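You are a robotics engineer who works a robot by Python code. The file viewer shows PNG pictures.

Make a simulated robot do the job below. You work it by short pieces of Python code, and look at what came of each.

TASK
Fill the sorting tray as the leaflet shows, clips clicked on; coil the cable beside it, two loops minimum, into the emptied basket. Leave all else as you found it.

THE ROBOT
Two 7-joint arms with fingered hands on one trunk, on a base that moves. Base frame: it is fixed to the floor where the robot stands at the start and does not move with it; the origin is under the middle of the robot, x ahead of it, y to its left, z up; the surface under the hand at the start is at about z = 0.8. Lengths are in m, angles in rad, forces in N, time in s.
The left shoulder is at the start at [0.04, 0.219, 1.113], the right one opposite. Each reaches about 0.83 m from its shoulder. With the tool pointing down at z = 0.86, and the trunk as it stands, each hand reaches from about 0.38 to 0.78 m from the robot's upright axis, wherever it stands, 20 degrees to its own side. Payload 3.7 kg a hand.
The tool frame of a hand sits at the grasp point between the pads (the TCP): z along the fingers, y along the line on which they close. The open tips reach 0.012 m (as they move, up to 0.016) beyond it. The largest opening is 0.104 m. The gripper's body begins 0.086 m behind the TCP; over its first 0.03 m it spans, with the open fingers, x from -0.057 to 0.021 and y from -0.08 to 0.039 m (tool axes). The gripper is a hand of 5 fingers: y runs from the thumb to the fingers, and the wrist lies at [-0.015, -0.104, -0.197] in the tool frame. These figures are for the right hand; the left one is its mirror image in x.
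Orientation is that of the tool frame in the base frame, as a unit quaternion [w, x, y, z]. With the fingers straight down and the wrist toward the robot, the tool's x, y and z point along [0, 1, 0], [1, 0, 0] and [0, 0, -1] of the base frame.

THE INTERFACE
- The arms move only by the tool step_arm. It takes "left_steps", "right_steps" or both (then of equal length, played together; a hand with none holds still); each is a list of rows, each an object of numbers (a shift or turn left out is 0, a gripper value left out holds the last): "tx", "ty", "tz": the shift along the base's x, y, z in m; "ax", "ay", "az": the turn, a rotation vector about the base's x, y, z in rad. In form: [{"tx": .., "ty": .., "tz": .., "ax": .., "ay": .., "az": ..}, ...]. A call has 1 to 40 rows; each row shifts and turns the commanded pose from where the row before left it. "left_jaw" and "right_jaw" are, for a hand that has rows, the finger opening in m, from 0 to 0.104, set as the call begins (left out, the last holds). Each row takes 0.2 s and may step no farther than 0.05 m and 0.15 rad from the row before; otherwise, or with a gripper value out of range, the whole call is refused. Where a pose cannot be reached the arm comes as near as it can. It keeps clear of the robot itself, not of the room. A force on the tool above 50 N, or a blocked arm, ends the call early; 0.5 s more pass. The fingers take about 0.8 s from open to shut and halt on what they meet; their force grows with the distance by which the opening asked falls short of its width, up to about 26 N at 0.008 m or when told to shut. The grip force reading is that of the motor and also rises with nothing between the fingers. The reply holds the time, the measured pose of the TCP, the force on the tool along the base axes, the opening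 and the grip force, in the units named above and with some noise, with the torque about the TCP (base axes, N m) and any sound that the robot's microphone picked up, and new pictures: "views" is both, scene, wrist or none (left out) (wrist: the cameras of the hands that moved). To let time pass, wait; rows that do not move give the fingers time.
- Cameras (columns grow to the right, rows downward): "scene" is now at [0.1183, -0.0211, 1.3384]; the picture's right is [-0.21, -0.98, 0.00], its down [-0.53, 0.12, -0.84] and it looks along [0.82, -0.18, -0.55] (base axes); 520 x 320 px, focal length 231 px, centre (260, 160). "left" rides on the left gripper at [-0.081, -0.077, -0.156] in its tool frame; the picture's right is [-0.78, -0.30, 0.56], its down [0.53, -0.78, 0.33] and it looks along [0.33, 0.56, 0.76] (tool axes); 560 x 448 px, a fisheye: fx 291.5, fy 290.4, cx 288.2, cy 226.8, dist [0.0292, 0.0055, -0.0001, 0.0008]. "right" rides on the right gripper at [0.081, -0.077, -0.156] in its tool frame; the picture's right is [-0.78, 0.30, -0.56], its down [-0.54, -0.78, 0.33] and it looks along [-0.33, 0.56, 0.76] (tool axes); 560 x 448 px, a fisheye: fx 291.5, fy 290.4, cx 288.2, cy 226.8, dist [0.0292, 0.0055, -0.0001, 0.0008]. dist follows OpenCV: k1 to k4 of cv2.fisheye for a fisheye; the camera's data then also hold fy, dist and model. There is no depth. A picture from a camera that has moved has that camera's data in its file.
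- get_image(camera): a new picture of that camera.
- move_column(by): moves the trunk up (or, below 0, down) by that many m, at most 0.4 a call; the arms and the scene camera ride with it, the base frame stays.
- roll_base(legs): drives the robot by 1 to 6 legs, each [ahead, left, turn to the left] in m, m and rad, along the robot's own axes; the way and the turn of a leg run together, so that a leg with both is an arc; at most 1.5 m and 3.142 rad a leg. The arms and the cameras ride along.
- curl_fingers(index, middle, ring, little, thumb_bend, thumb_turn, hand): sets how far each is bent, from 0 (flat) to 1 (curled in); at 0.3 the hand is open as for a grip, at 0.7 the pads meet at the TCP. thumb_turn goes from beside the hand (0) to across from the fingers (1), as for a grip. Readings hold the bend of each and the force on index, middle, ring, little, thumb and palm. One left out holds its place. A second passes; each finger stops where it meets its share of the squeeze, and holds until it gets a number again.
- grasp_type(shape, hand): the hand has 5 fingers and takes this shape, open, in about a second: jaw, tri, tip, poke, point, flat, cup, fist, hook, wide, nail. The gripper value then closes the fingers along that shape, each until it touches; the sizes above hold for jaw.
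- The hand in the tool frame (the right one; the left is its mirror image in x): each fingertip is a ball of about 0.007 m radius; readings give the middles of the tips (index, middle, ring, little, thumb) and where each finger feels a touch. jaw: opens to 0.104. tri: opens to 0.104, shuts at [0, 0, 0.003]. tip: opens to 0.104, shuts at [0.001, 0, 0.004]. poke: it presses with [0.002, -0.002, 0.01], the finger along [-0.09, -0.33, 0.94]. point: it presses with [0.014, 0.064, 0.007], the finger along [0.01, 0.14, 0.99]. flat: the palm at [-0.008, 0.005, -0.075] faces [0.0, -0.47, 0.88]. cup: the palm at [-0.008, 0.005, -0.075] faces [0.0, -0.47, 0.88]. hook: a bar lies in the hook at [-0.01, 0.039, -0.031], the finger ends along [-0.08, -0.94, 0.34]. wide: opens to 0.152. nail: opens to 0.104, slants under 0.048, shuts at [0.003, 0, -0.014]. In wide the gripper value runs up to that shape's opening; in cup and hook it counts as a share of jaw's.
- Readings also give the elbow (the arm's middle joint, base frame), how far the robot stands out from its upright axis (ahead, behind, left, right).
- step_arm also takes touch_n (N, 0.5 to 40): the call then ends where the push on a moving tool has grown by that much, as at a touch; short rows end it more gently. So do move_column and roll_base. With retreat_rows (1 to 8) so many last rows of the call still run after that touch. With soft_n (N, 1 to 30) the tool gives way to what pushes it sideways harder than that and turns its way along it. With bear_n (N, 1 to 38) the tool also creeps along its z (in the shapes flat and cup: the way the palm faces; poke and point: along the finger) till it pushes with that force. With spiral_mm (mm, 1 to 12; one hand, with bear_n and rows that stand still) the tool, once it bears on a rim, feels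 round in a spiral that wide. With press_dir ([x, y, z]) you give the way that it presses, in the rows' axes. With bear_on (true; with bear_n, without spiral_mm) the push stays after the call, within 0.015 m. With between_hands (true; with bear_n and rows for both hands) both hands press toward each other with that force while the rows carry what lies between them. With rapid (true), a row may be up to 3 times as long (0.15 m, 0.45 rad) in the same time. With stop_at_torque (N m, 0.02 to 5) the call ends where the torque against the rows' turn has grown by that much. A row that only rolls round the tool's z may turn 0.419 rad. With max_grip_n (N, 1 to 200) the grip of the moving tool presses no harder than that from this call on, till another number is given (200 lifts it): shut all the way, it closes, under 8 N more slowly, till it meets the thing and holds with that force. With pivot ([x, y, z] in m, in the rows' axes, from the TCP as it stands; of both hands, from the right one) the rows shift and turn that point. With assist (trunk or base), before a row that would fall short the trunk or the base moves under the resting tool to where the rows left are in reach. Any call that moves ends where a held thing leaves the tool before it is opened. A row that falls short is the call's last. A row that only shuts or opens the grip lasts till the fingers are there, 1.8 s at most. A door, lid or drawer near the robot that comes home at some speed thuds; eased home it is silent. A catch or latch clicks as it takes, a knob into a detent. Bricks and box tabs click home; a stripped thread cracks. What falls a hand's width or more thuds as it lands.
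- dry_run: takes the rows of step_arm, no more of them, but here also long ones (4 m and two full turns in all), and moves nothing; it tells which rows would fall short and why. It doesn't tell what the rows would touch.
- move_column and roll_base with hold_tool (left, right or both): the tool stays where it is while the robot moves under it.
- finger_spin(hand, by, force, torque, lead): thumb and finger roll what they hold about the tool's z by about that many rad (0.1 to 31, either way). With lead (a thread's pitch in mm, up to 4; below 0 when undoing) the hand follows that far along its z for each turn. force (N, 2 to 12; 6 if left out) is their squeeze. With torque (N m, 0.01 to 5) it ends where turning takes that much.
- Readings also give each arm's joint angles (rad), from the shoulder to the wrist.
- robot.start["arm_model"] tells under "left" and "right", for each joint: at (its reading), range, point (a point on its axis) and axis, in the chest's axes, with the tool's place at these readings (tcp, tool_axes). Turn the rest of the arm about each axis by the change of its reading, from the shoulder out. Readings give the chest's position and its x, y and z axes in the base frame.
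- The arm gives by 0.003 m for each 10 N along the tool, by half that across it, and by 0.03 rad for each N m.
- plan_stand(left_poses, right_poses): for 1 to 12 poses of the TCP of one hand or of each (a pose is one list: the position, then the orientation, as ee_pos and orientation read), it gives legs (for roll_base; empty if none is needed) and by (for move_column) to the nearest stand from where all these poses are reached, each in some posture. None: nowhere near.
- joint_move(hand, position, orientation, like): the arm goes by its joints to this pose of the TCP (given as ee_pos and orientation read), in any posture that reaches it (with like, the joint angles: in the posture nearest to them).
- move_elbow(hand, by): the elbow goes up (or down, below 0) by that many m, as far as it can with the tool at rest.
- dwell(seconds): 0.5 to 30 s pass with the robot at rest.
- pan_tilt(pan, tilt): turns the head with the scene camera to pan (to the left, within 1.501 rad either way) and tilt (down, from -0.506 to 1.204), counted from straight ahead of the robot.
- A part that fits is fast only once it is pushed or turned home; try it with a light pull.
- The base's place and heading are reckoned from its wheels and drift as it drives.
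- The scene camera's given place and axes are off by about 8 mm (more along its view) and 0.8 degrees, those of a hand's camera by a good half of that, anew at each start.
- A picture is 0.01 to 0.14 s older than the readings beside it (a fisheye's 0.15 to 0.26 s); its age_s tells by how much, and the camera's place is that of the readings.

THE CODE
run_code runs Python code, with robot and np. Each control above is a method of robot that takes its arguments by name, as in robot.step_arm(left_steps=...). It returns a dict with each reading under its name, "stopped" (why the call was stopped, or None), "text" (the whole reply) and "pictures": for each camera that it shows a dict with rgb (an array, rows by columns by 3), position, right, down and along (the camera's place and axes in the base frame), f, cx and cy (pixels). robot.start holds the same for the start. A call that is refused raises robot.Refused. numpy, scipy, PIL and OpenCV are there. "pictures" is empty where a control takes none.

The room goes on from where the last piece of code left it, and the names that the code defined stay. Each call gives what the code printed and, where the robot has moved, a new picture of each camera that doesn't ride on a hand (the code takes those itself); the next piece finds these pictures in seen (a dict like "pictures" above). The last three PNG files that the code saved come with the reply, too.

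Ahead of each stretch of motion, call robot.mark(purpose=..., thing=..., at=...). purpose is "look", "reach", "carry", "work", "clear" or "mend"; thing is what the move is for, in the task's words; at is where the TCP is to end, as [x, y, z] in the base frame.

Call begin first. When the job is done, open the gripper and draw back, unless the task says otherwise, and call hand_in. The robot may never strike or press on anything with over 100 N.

Request:
begin()

```text
The code runs in /workdir/runs/start0.
clock: 0.0
left_ee_pos: [0.4374, 0.172, 1.0229]
left_orientation: [-0.002, 0.708, 0.706, -0.001]
left_force: [0.1, -0.4, -0.2]
left_moment: [0.02, 0.0, 0.01]
left_finger_gap: 0.1035
left_grasp_force: 0.1
left_shape: jaw
left_bend: [0.3, 0.3, 0.3, 0.3, 0.3, 0.97]
left_finger forces: [0.0, 0.1, 0.0, 0.0, 0.0, 0.0]
left_fingertips: [[-0.0061, 0.0587, 0.0029], [0.0113, 0.0589, 0.0034], [0.0278, 0.0598, 0.0001], [0.0438, 0.0576, -0.0183], [0.0001, -0.0597, 0.002]]
left_joint angles: [1.534, 0.867, -1.108, 2.201, 1.175, -1.744, 1.197]
left_elbow: [0.2592, 0.4509, 1.1123]
right_ee_pos: [0.5498, -0.2479, 1.0011]
right_orientation: [-0.001, 0.707, 0.707, -0.001]
right_force: [-0.5, 0.2, -0.1]
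right_moment: [0.02, 0.01, -0.03]
right_finger_gap: 0.1037
right_grasp_force: 0.1
right_shape: jaw
right_bend: [0.3, 0.3, 0.3, 0.3, 0.3, 0.97]
right_finger forces: [0.0, 0.0, 0.1, 0.1, 0.0, 0.0]
right_fingertips: [[0.0046, 0.0576, 0.0038], [-0.0109, 0.0588, 0.0035], [-0.0281, 0.0587, 0.0004], [-0.0427, 0.057, -0.0188], [-0.0007, -0.0597, 0.0016]]
right_joint angles: [1.196, 0.778, -0.745, 1.778, -2.217, 1.674, -2.473]
right_elbow: [0.2654, -0.4301, 1.0382]
trunk travel left (down, up): [-0.35, 0.121]
robot x, y, heading: [-0.0001, -0.0018, 0.006]
stands out: [0.627, 0.373, 0.522, 0.512]
chest position: [0.0033, -0.0001, 1.1125]
chest axes: [[1.0, 0.0, -0.002], [0.0, 1.0, 0.0002], [0.002, -0.0002, 1.0]]
head pan, tilt: [-0.215, 0.574]
at 0 s; pictures: scene
```

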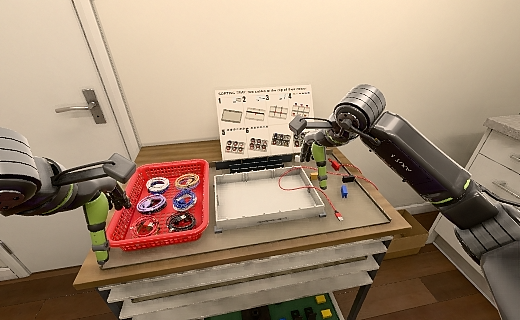

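```python
from PIL import Image
import cv2, json
print(robot.start.keys())
def save(p,name,s=2,box=None):
    im=Image.fromarray(p['rgb'] if isinstance(p,dict) else p)
    if box: im=im.crop(box)
    im=im.resize((int(im.width*s),int(im.height*s)),Image.LANCZOS); im.save(name)
r=robot.get_image(camera='scene'); ps=r['pictures']['scene']; print({k:v for k,v in ps.items() if k!='rgb'})
save(ps,'s.png',4,(90,70,430,270))
r=robot.get_image(camera='left'); pl=r['pictures']['left'];save(pl,'l.png');print({k:v for k,v in pl.items() if k!='rgb'})
r=robot.get_image(camera='right'); pr=r['pictures']['right'];save(pr,'r.png');print({k:v for k,v in pr.items() if k!='rgb'})
print(r.keys())
print(robot.start['arm_model'])
```

```text
dict_keys(['stopped', 'text', 'clock', 'left_ee_pos', 'left_orientation', 'left_force', 'left_moment', 'left_finger_gap', 'left_grasp_force', 'left_shape', 'left_bend', 'left_finger forces', 'left_fingertips', 'left_joint angles', 'left_elbow', 'right_ee_pos', 'right_orientation', 'right_force', 'right_moment', 'right_finger_gap', 'right_grasp_force', 'right_shape', 'right_bend', 'right_finger forces', 'right_fingertips', 'right_joint angles', 'right_elbow', 'trunk travel left (down, up)', 'robot x, y, heading', 'stands out', 'chest position', 'chest axes', 'head pan, tilt', 'pictures', 'arm_model'])
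{'position': array([ 0.1183, -0.0211,  1.3384]), 'right': array([-2.129e-01, -9.771e-01,  3.000e-04]), 'down': array([-0.5326,  0.1158, -0.8384]), 'along': array([ 0.8192, -0.1787, -0.545 ]), 'f': 231.0, 'cx': 260.0, 'cy': 160.0, 'age_s': 0.018}
{'position': array([0.3617, 0.0896, 1.1797]), 'right': array([-0.2961, -0.7758, -0.5573]), 'down': array([-0.7769,  0.535 , -0.332 ]), 'along': array([ 0.5557,  0.3346, -0.7611]), 'f': 291.5, 'cx': 288.2, 'cy': 226.8, 'fy': 290.4, 'dist': array([ 0.0292,  0.0055, -0.0001,  0.0008]), 'model': 'fisheye', 'age_s': 0.189}
{'position': array([ 0.4741, -0.1671,  1.1553]), 'right': array([ 0.2978, -0.7763,  0.5556]), 'down': array([-0.7772, -0.5352, -0.3311]), 'along': array([ 0.5543, -0.3332, -0.7626]), 'f': 291.5, 'cx': 288.2, 'cy': 226.8, 'fy': 290.4, 'dist': array([ 0.0292,  0.0055, -0.0001,  0.0008]), 'model': 'fisheye', 'age_s': 0.25}
dict_keys(['stopped', 'text', 'taken', 'pictures'])
{'left': {'at': [1.53345, 0.86795, -1.10898, 2.20156, 1.17426, -1.74271, 1.19817], 'range': [[-1.15192, 2.96706], [-0.40143, 2.56563], [-2.56563, 2.56563], [0.03491, 2.51327], [-2.86234, 2.86234], [-2.00713, 2.00713], [-3.00197, 3.00197]], 'point': [[0.0378, 0.1508, 0.0006], [0.0378, 0.2193, 0.0006], [0.0992, 0.2919, -0.0015], [0.2566, 0.4498, 0.0018], [0.2924, 0.3693, 0.0395], [0.3289, 0.1867, 0.1099], [0.3621, 0.1867, 0.0661]], 'axis': [[0.0, -1.0, 0.0002], [0.0352, 0.0002, 0.9994], [-0.6459, -0.763, 0.0229], [0.3082, -0.2881, -0.9067], [-0.183, 0.9173, -0.3537], [-0.7421, -0.3648, -0.5622], [-0.6039, 0.0003, 0.797]], 'slides': [False, False, False, False, False, False, False], 'tcp': [0.4339, 0.1716, -0.087], 'tool_axes': [[-0.0005, 1.0, -0.0007], [1.0, 0.0005, 0.0027], [0.0027, -0.0007, -1.0]]}, 'right': {'at': [1.1959, 0.77859, -0.74508, 1.77797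, -2.21639, 1.67395, -2.47296], 'range': [[-1.15192, 2.96706], [-0.40143, 2.56563], [-2.56563, 2.56563], [0.03491, 2.51327], [-2.86234, 2.86234], [-2.00713, 2.00713], [-3.00197, 3.00197]], 'point': [[0.0378, -0.1505, 0.0007], [0.0378, -0.219, 0.0007], [0.1009, -0.2858, -0.024], [0.2623, -0.4321, -0.0713], [0.3306, -0.3861, -0.0224], [0.4421, -0.2632, 0.0878], [0.4753, -0.2632, 0.0439]], 'axis': [[0.0, -1.0, 0.0002], [-0.3643, -0.0001, -0.9313], [0.663, -0.7023, -0.2592], [-0.2338, -0.5232, 0.8195], [0.5597, 0.6168, 0.5534], [-0.4944, 0.7845, -0.3743], [0.6039, 0.0003, -0.7971]], 'slides': [False, False, False, False, False, False, False], 'tcp': [0.547, -0.2482, -0.1092], 'tool_axes': [[-0.0004, 1.0, 0.0], [1.0, 0.0004, 0.0026], [0.0026, 0.0, -1.0]]}}
at 0 s; pictures: s.png, l.png, r.png
```

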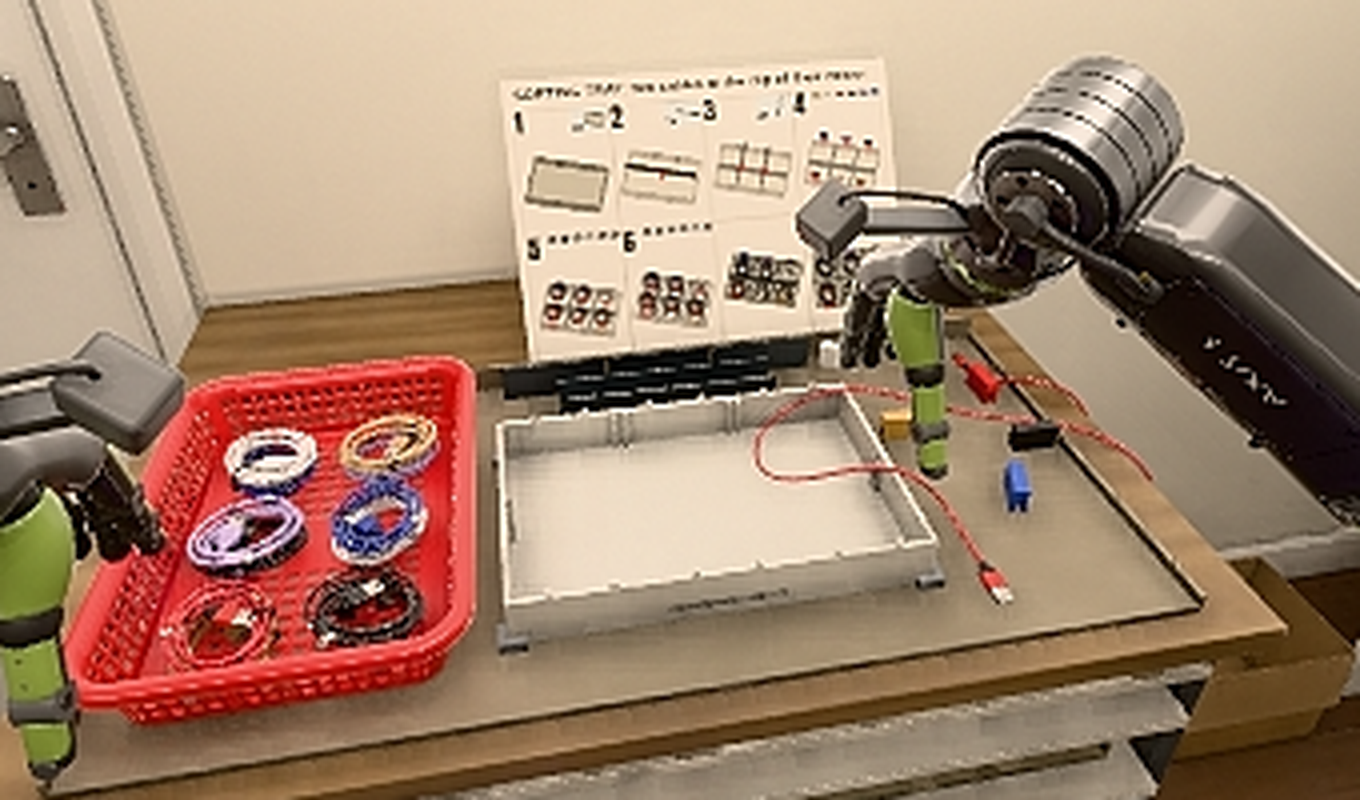

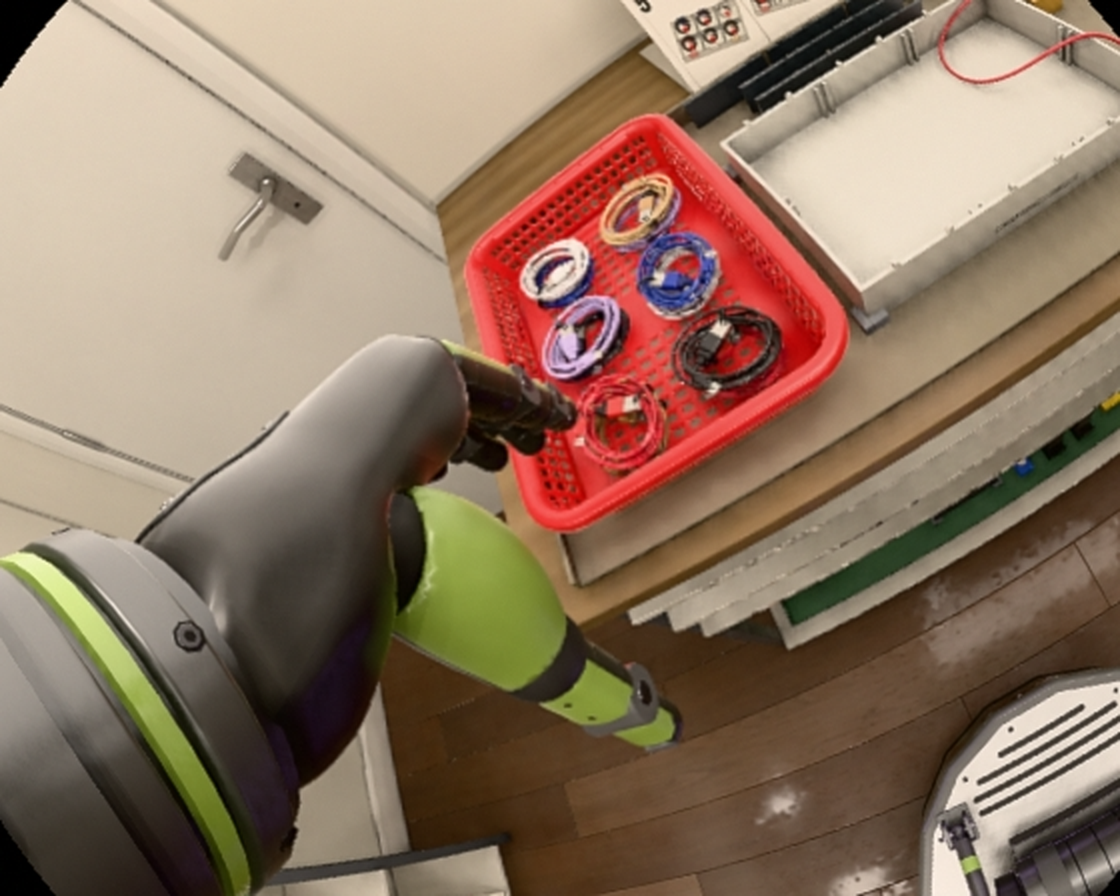

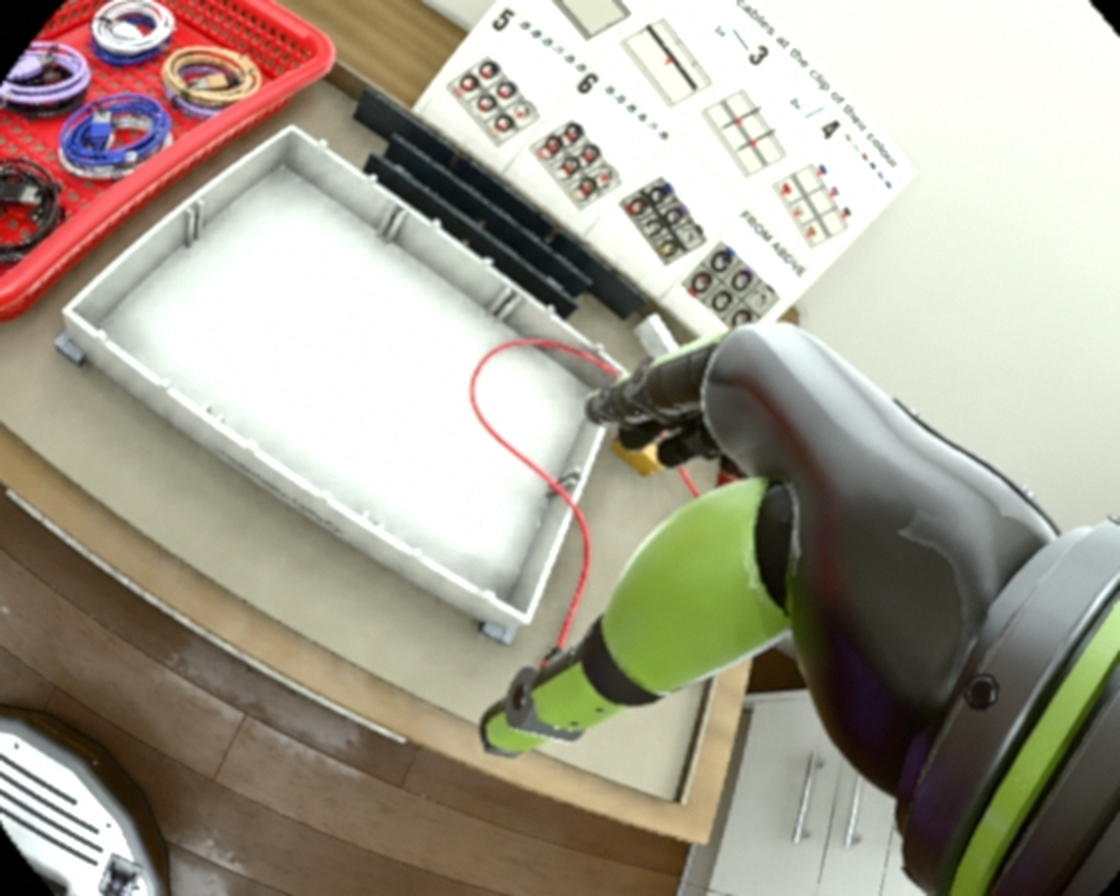

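```python
def grab(cam,n=4):
    L=[robot.get_image(camera=cam)['pictures'][cam] for _ in range(n)]
    p=dict(L[-1]); p['rgb']=np.mean([l['rgb'].astype(float) for l in L],0).round().astype(np.uint8); return p
def proj(p,P):
    P=np.asarray(P,float); d=P-p['position']
    x=d@p['right']; y=d@p['down']; z=d@p['along']
    if 'dist' in p:
        r=np.hypot(x,y); th=np.arctan2(r,z); k=p['dist']
        td=th*(1+k[0]*th**2+k[1]*th**4+k[2]*th**6+k[3]*th**8)
        s=td/np.maximum(r,1e-9)
        return np.stack([p['cx']+p['f']*x*s,p['cy']+p['fy']*y*s],-1)
    return np.stack([p['cx']+p['f']*x/z,p['cy']+p['f']*y/z],-1)
def ray(p,u,v):
    if 'dist' in p:
        a=(u-p['cx'])/p['f']; b=(v-p['cy'])/p['fy']; td=np.hypot(a,b); th=td;k=p['dist']
        for _ in range(20): th=td/(1+k[0]*th**2+k[1]*th**4+k[2]*th**6+k[3]*th**8)
        s=np.sin(th)/max(td,1e-9); d=a*s*p['right']+b*s*p['down']+np.cos(th)*p['along']
    else:
        d=(u-p['cx'])/p['f']*p['right']+(v-p['cy'])/p['f']*p['down']+p['along']
    return d/np.linalg.norm(d)
def onz(p,u,v,z):
    d=ray(p,u,v); return p['position']+d*(z-p['position'][2])/d[2]
def tri(*obs):
    A=np.zeros((3,3));b=np.zeros(3)
    for p,u,v in obs:
        d=ray(p,u,v);M=np.eye(3)-np.outer(d,d);A+=M;b+=M@p['position']
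    X=np.linalg.solve(A,b)
    return X,[np.round(proj(p,X)-[u,v],1) for p,u,v in obs]
def persp(p,uv,fov,size=1000,up=(0,0,1),aspect=1):
    al=ray(p,*uv) if len(uv)==2 else (np.array(uv)-p['position'])/np.linalg.norm(np.array(uv)-p['position'])
    r=np.cross(al,up);r/=np.linalg.norm(r);dn=np.cross(al,r)
    W=size;H=int(size*aspect);f=W/2/np.tan(fov/2)
    U,V=np.meshgrid(np.arange(W)-W/2,np.arange(H)-H/2)
    P=p['position']+al+U[...,None]/f*r+V[...,None]/f*dn
    m=proj(p,P).astype(np.float32)
    return dict(rgb=cv2.remap(p['rgb'],m[...,0],m[...,1],cv2.INTER_CUBIC),position=p['position'],right=r,down=dn,along=al,f=f,cx=W/2,cy=H/2)
def top(p,z,x0,x1,y0,y1,res=0.0006,grid=0.05):
    xs=np.arange(x1,x0,-res);ys=np.arange(y1,y0,-res)
    Y,X=np.meshgrid(ys,xs);P=np.stack([X,Y,np.full_like(X,z)],-1)
    m=proj(p,P).astype(np.float32)
    im=cv2.remap(p['rgb'],m[...,0],m[...,1],cv2.INTER_CUBIC)
    if grid:
        ov=im.copy()
        for x in np.arange(np.ceil(x0/grid)*grid,x1,grid):
            r=int(round((x1-x)/res));cv2.line(ov,(0,r),(im.shape[1],r),(0,255,255),1);cv2.putText(im,'%.3f'%x,(2,r-2),0,0.45,(0,120,0),1);cv2.putText(ov,'%.3f'%x,(2,r-2),0,0.45,(0,120,0),1)
        for y in np.arange(np.ceil(y0/grid)*grid,y1,grid):
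            c=int(round((y1-y)/res));cv2.line(ov,(c,0),(c,im.shape[0]),(0,255,255),1);cv2.putText(im,'%.3f'%y,(c+2,12),0,0.45,(0,120,0),1);cv2.putText(ov,'%.3f'%y,(c+2,12),0,0.45,(0,120,0),1)
        im=cv2.addWeighted(im,0.65,ov,0.35,0)
    return im
def sv(im,name): Image.fromarray(im['rgb'] if isinstance(im,dict) else im).save(name)
ps=grab('scene',8);pl=grab('left',8);pr=grab('right',8)
ps0,pl0,pr0=ps,pl,pr
sv(persp(pr,(335,75),0.95,1300,aspect=0.8),'a.png')
sv(persp(pr,(210,170),1.3,1400,aspect=0.75),'b.png')
save(ps,'s.png',8,(200,80,400,240))
```

```text
at 0 s; pictures: a.png, b.png, s.png
```

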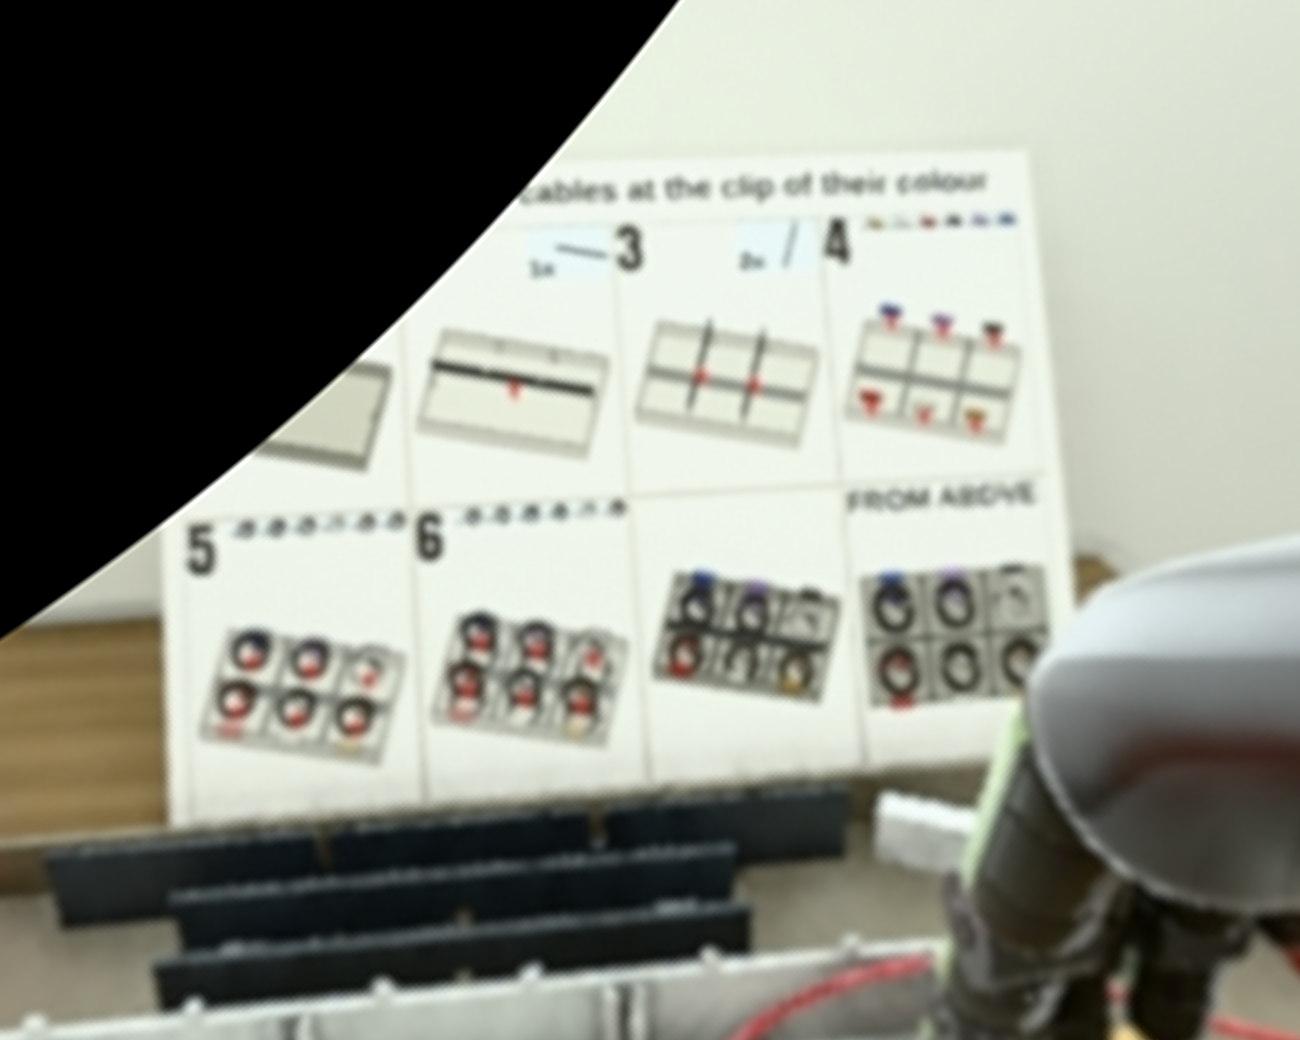

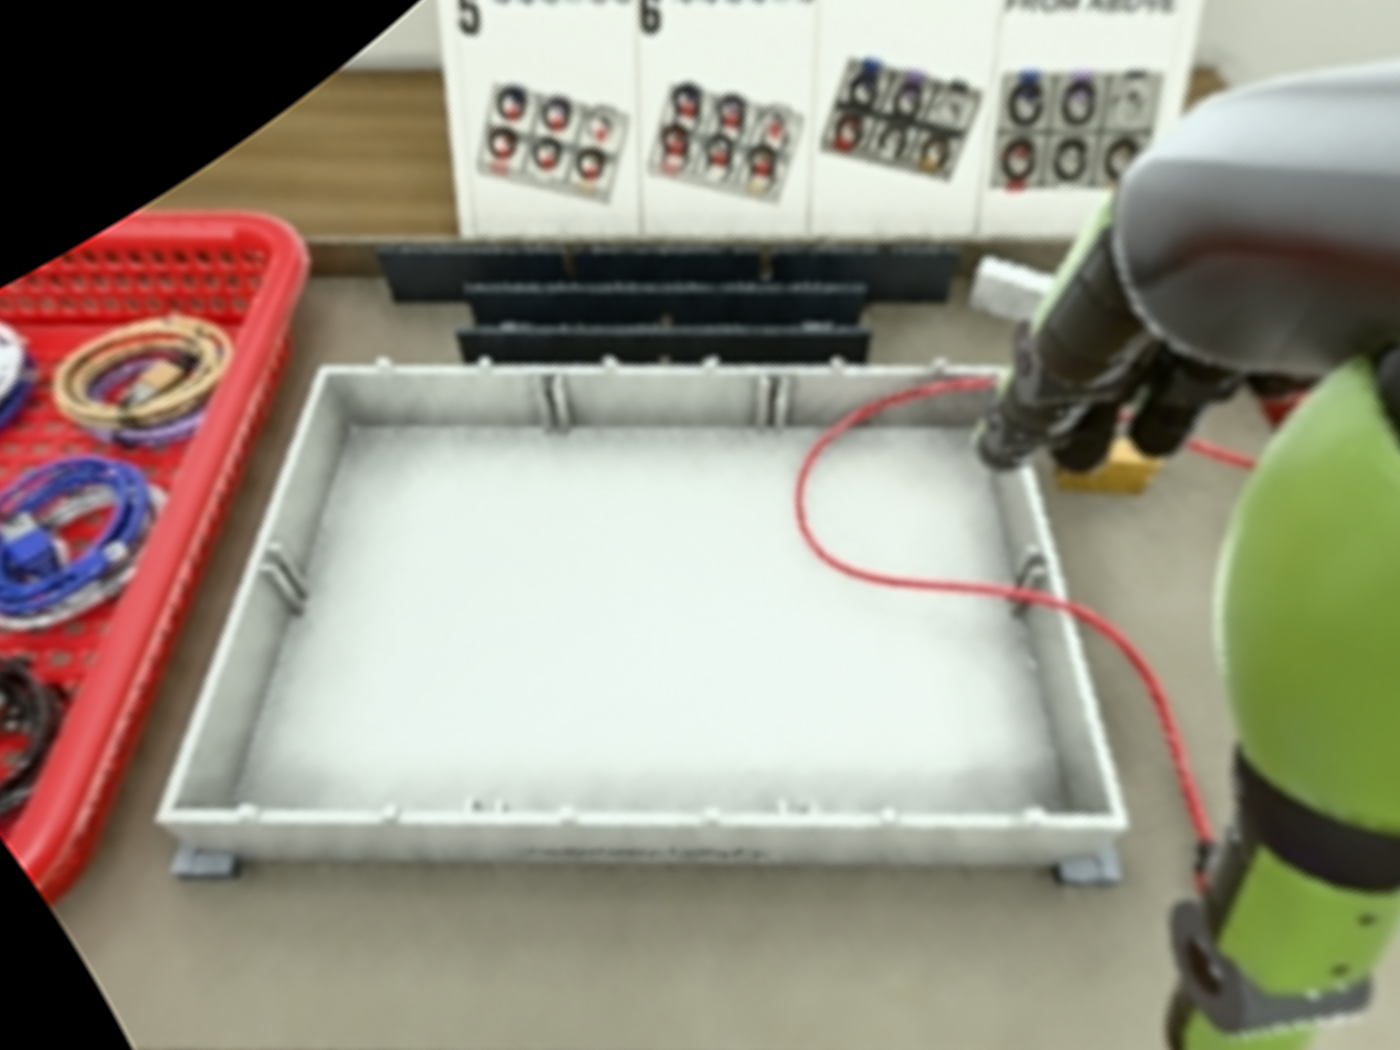

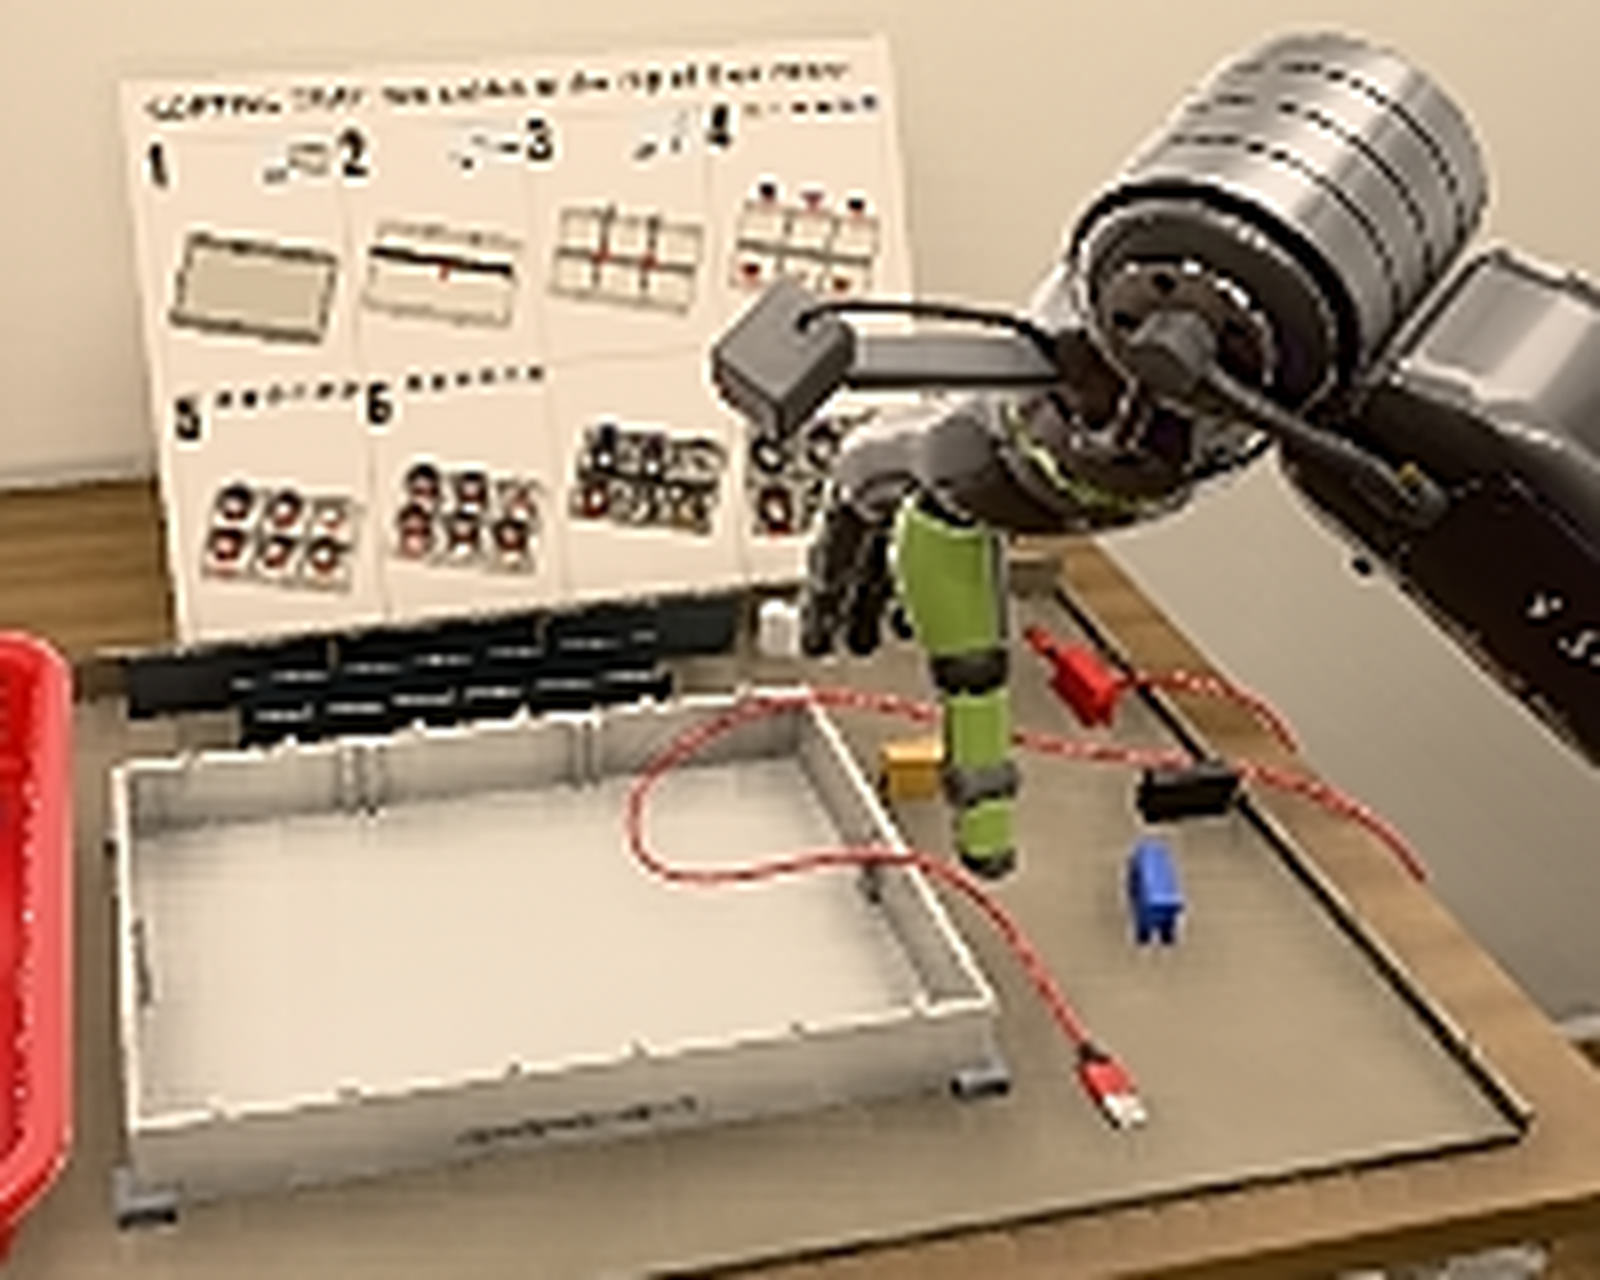

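```python
# tray top corners: scene px (from 8x crop at 200,80), left px, right px
def S8(x,y): return (200+x/8-0.5,80+y/8-0.5)
def H2(x,y): return (x/2-0.5,y/2-0.5)
C={'FL':[(ps,*S8(133,1125)),(pl,*H2(860,287)),(pr,*H2(66,311))],
'BL':[(ps,*S8(115,772)),(pl,*H2(722,144)),(pr,*H2(292,128))],
'FR':[(ps,*S8(995,1000)),(pr,*H2(527,621))],
'BR':[(ps,*S8(808,690)),(pr,*H2(625,372))],
'tabFR':[(ps,90+1288/4-.5,70+628/4-.5),(pr,*H2(708,843))],
'matFR':[(ps,*S8(1532,1125)),(pr,*H2(683,801))],
'longL':[(ps,*S8(122,657)),(pr,*H2(365,88)),(pl,*H2(684,105))],
'longR':[(ps,*S8(740,595)),(pr,*H2(645,302))],
}
for k,o in C.items(): print(k,*[np.round(x,4) for x in tri(*o)])
sv(top(ps,0.80,0.38,0.95,-0.62,0.33,0.0006),'a.png')
sv(top(pl,0.80,0.38,0.95,-0.3,0.33,0.0005),'b.png')
sv(top(pr,0.80,0.38,0.95,-0.55,0.2,0.0005),'c.png')
```

```text
FL [0.5777 0.0042 0.857 ] [[-0.8 -1.2]
 [ 0.8  1.1]
 [ 0.7  2.1]]
BL [ 7.827e-01 -7.000e-04  8.568e-01] [[-0.3 -1. ]
 [ 0.3  0.5]
 [-0.5  1.7]]
FR [ 0.5749 -0.3136  0.8475] [[-1.1  0.3]
 [ 2.4  1.6]]
BR [ 0.8001 -0.3237  0.8376] [[-1.3 -0.1]
 [ 1.9  2.3]]
tabFR [ 0.4821 -0.5642  0.7942] [[-0.2  0.2]
 [ 0.5  0.1]]
matFR [ 0.5101 -0.5124  0.8039] [[-0.2  0.1]
 [ 0.4  0.1]]
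longL [ 0.8704 -0.0074  0.8574] [[-0.6 -0.5]
 [-0.2  1.1]
 [ 0.5 -0.2]]
longR [ 0.8503 -0.3046  0.8658] [[-1.2 -0.6]
 [ 0.9  3. ]]
at 0 s; pictures: a.png, b.png, c.png
```

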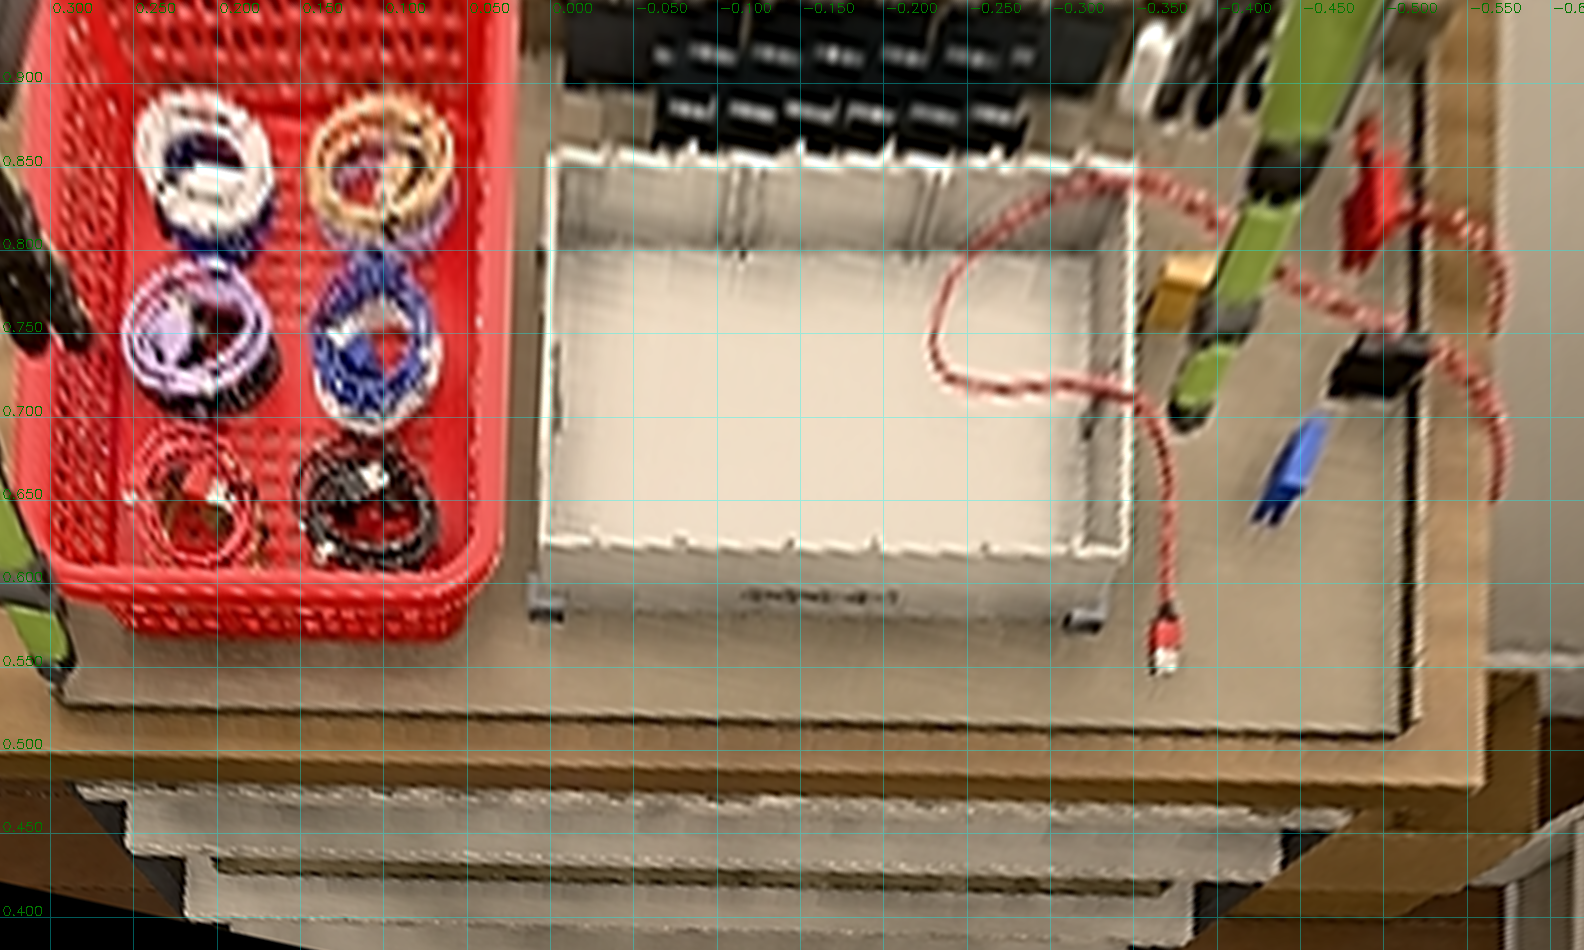

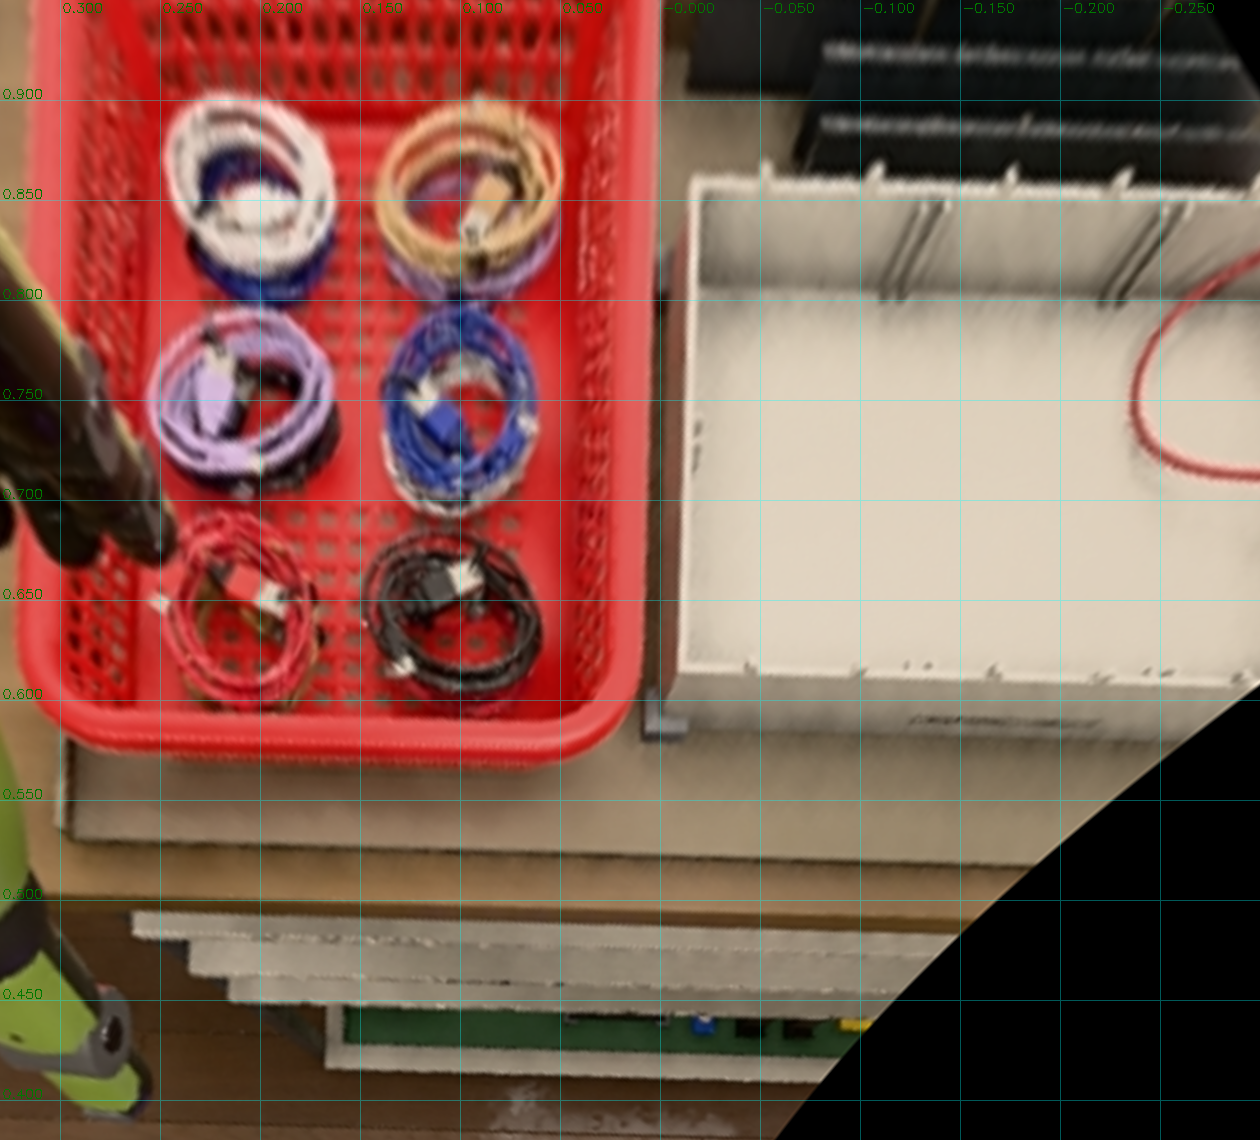

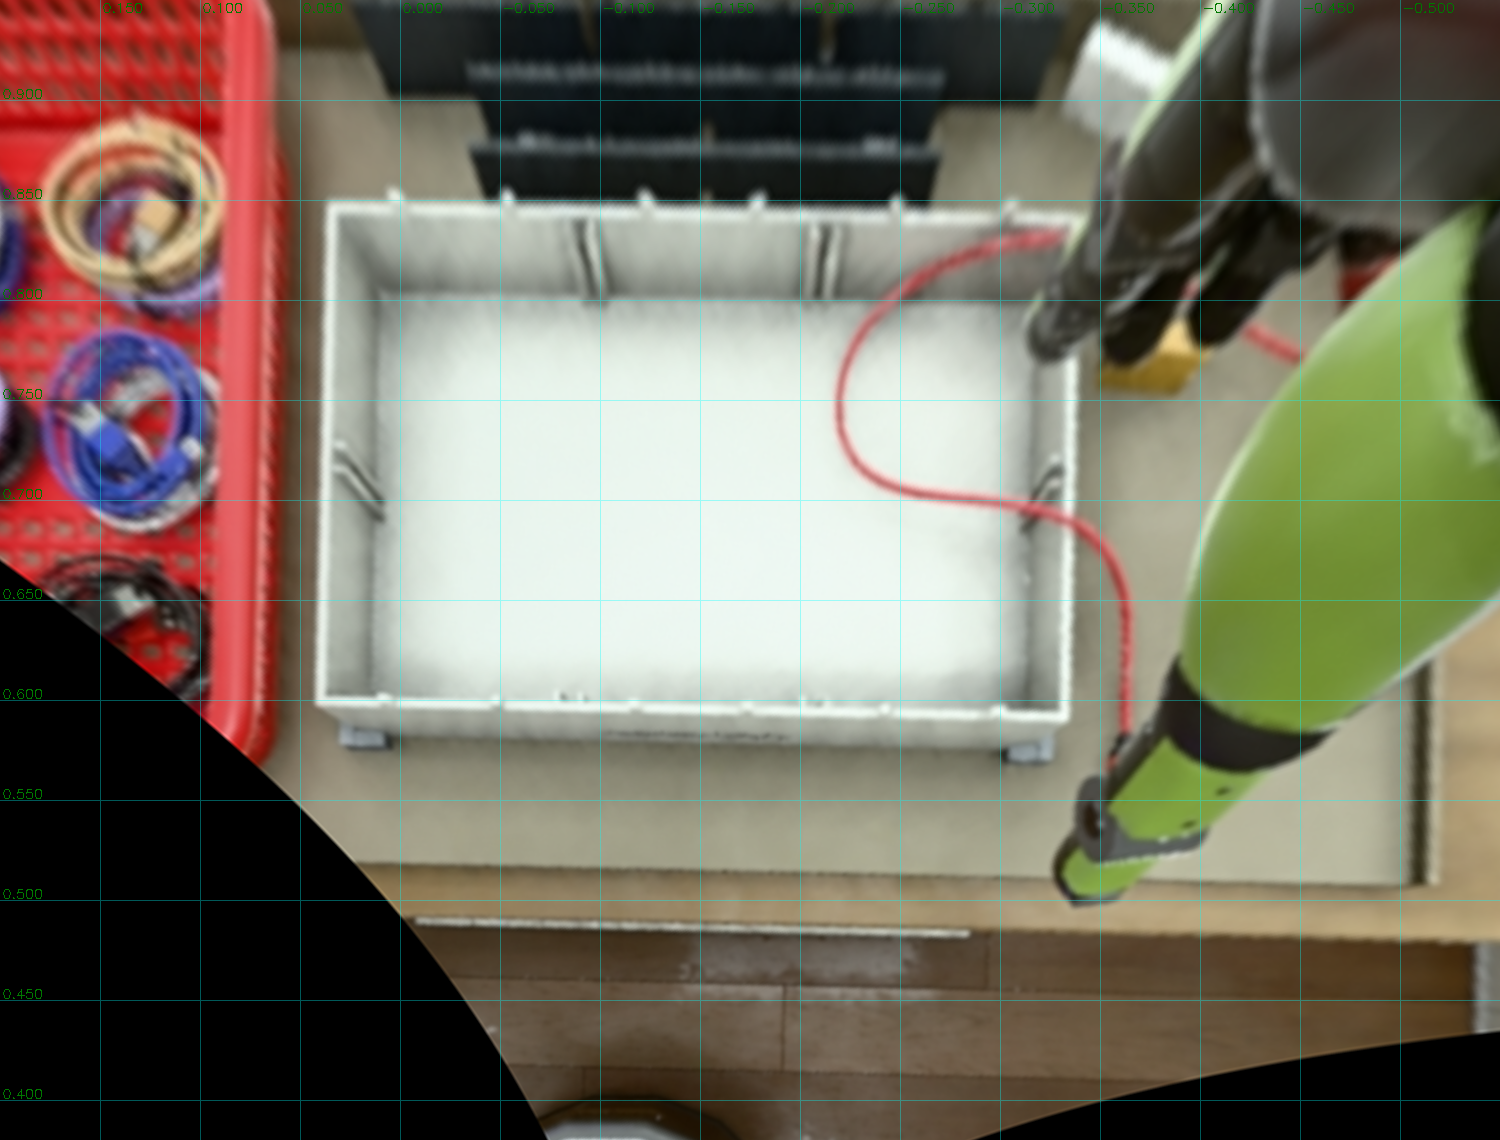

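```python
from scipy.spatial.transform import Rotation as Rot
from scipy.optimize import least_squares
a=np.hstack([top(pl,0.2,-0.1,0.7,-0.4,0.4,0.0012,0.1),top(pr,0.2,-0.1,0.7,-0.4,0.4,0.0012,0.1)])
sv(a,'a.png')
sv(persp(pl,(500,230),1.3,1100),'b.png')
save(ps,'s.png',4,(60,190,450,320))
print(tri((pl,*H2(786,648)),(ps,*[190,330])))
print([m for m in dir(robot) if not m.startswith('_')])
```

```text
(array([0.43934053, 0.15768255, 0.60470096]), [array([24.8, -8.9]), array([-19.1,   0.2])])
['Refused', 'start']
at 0 s; pictures: a.png, b.png, s.png
```

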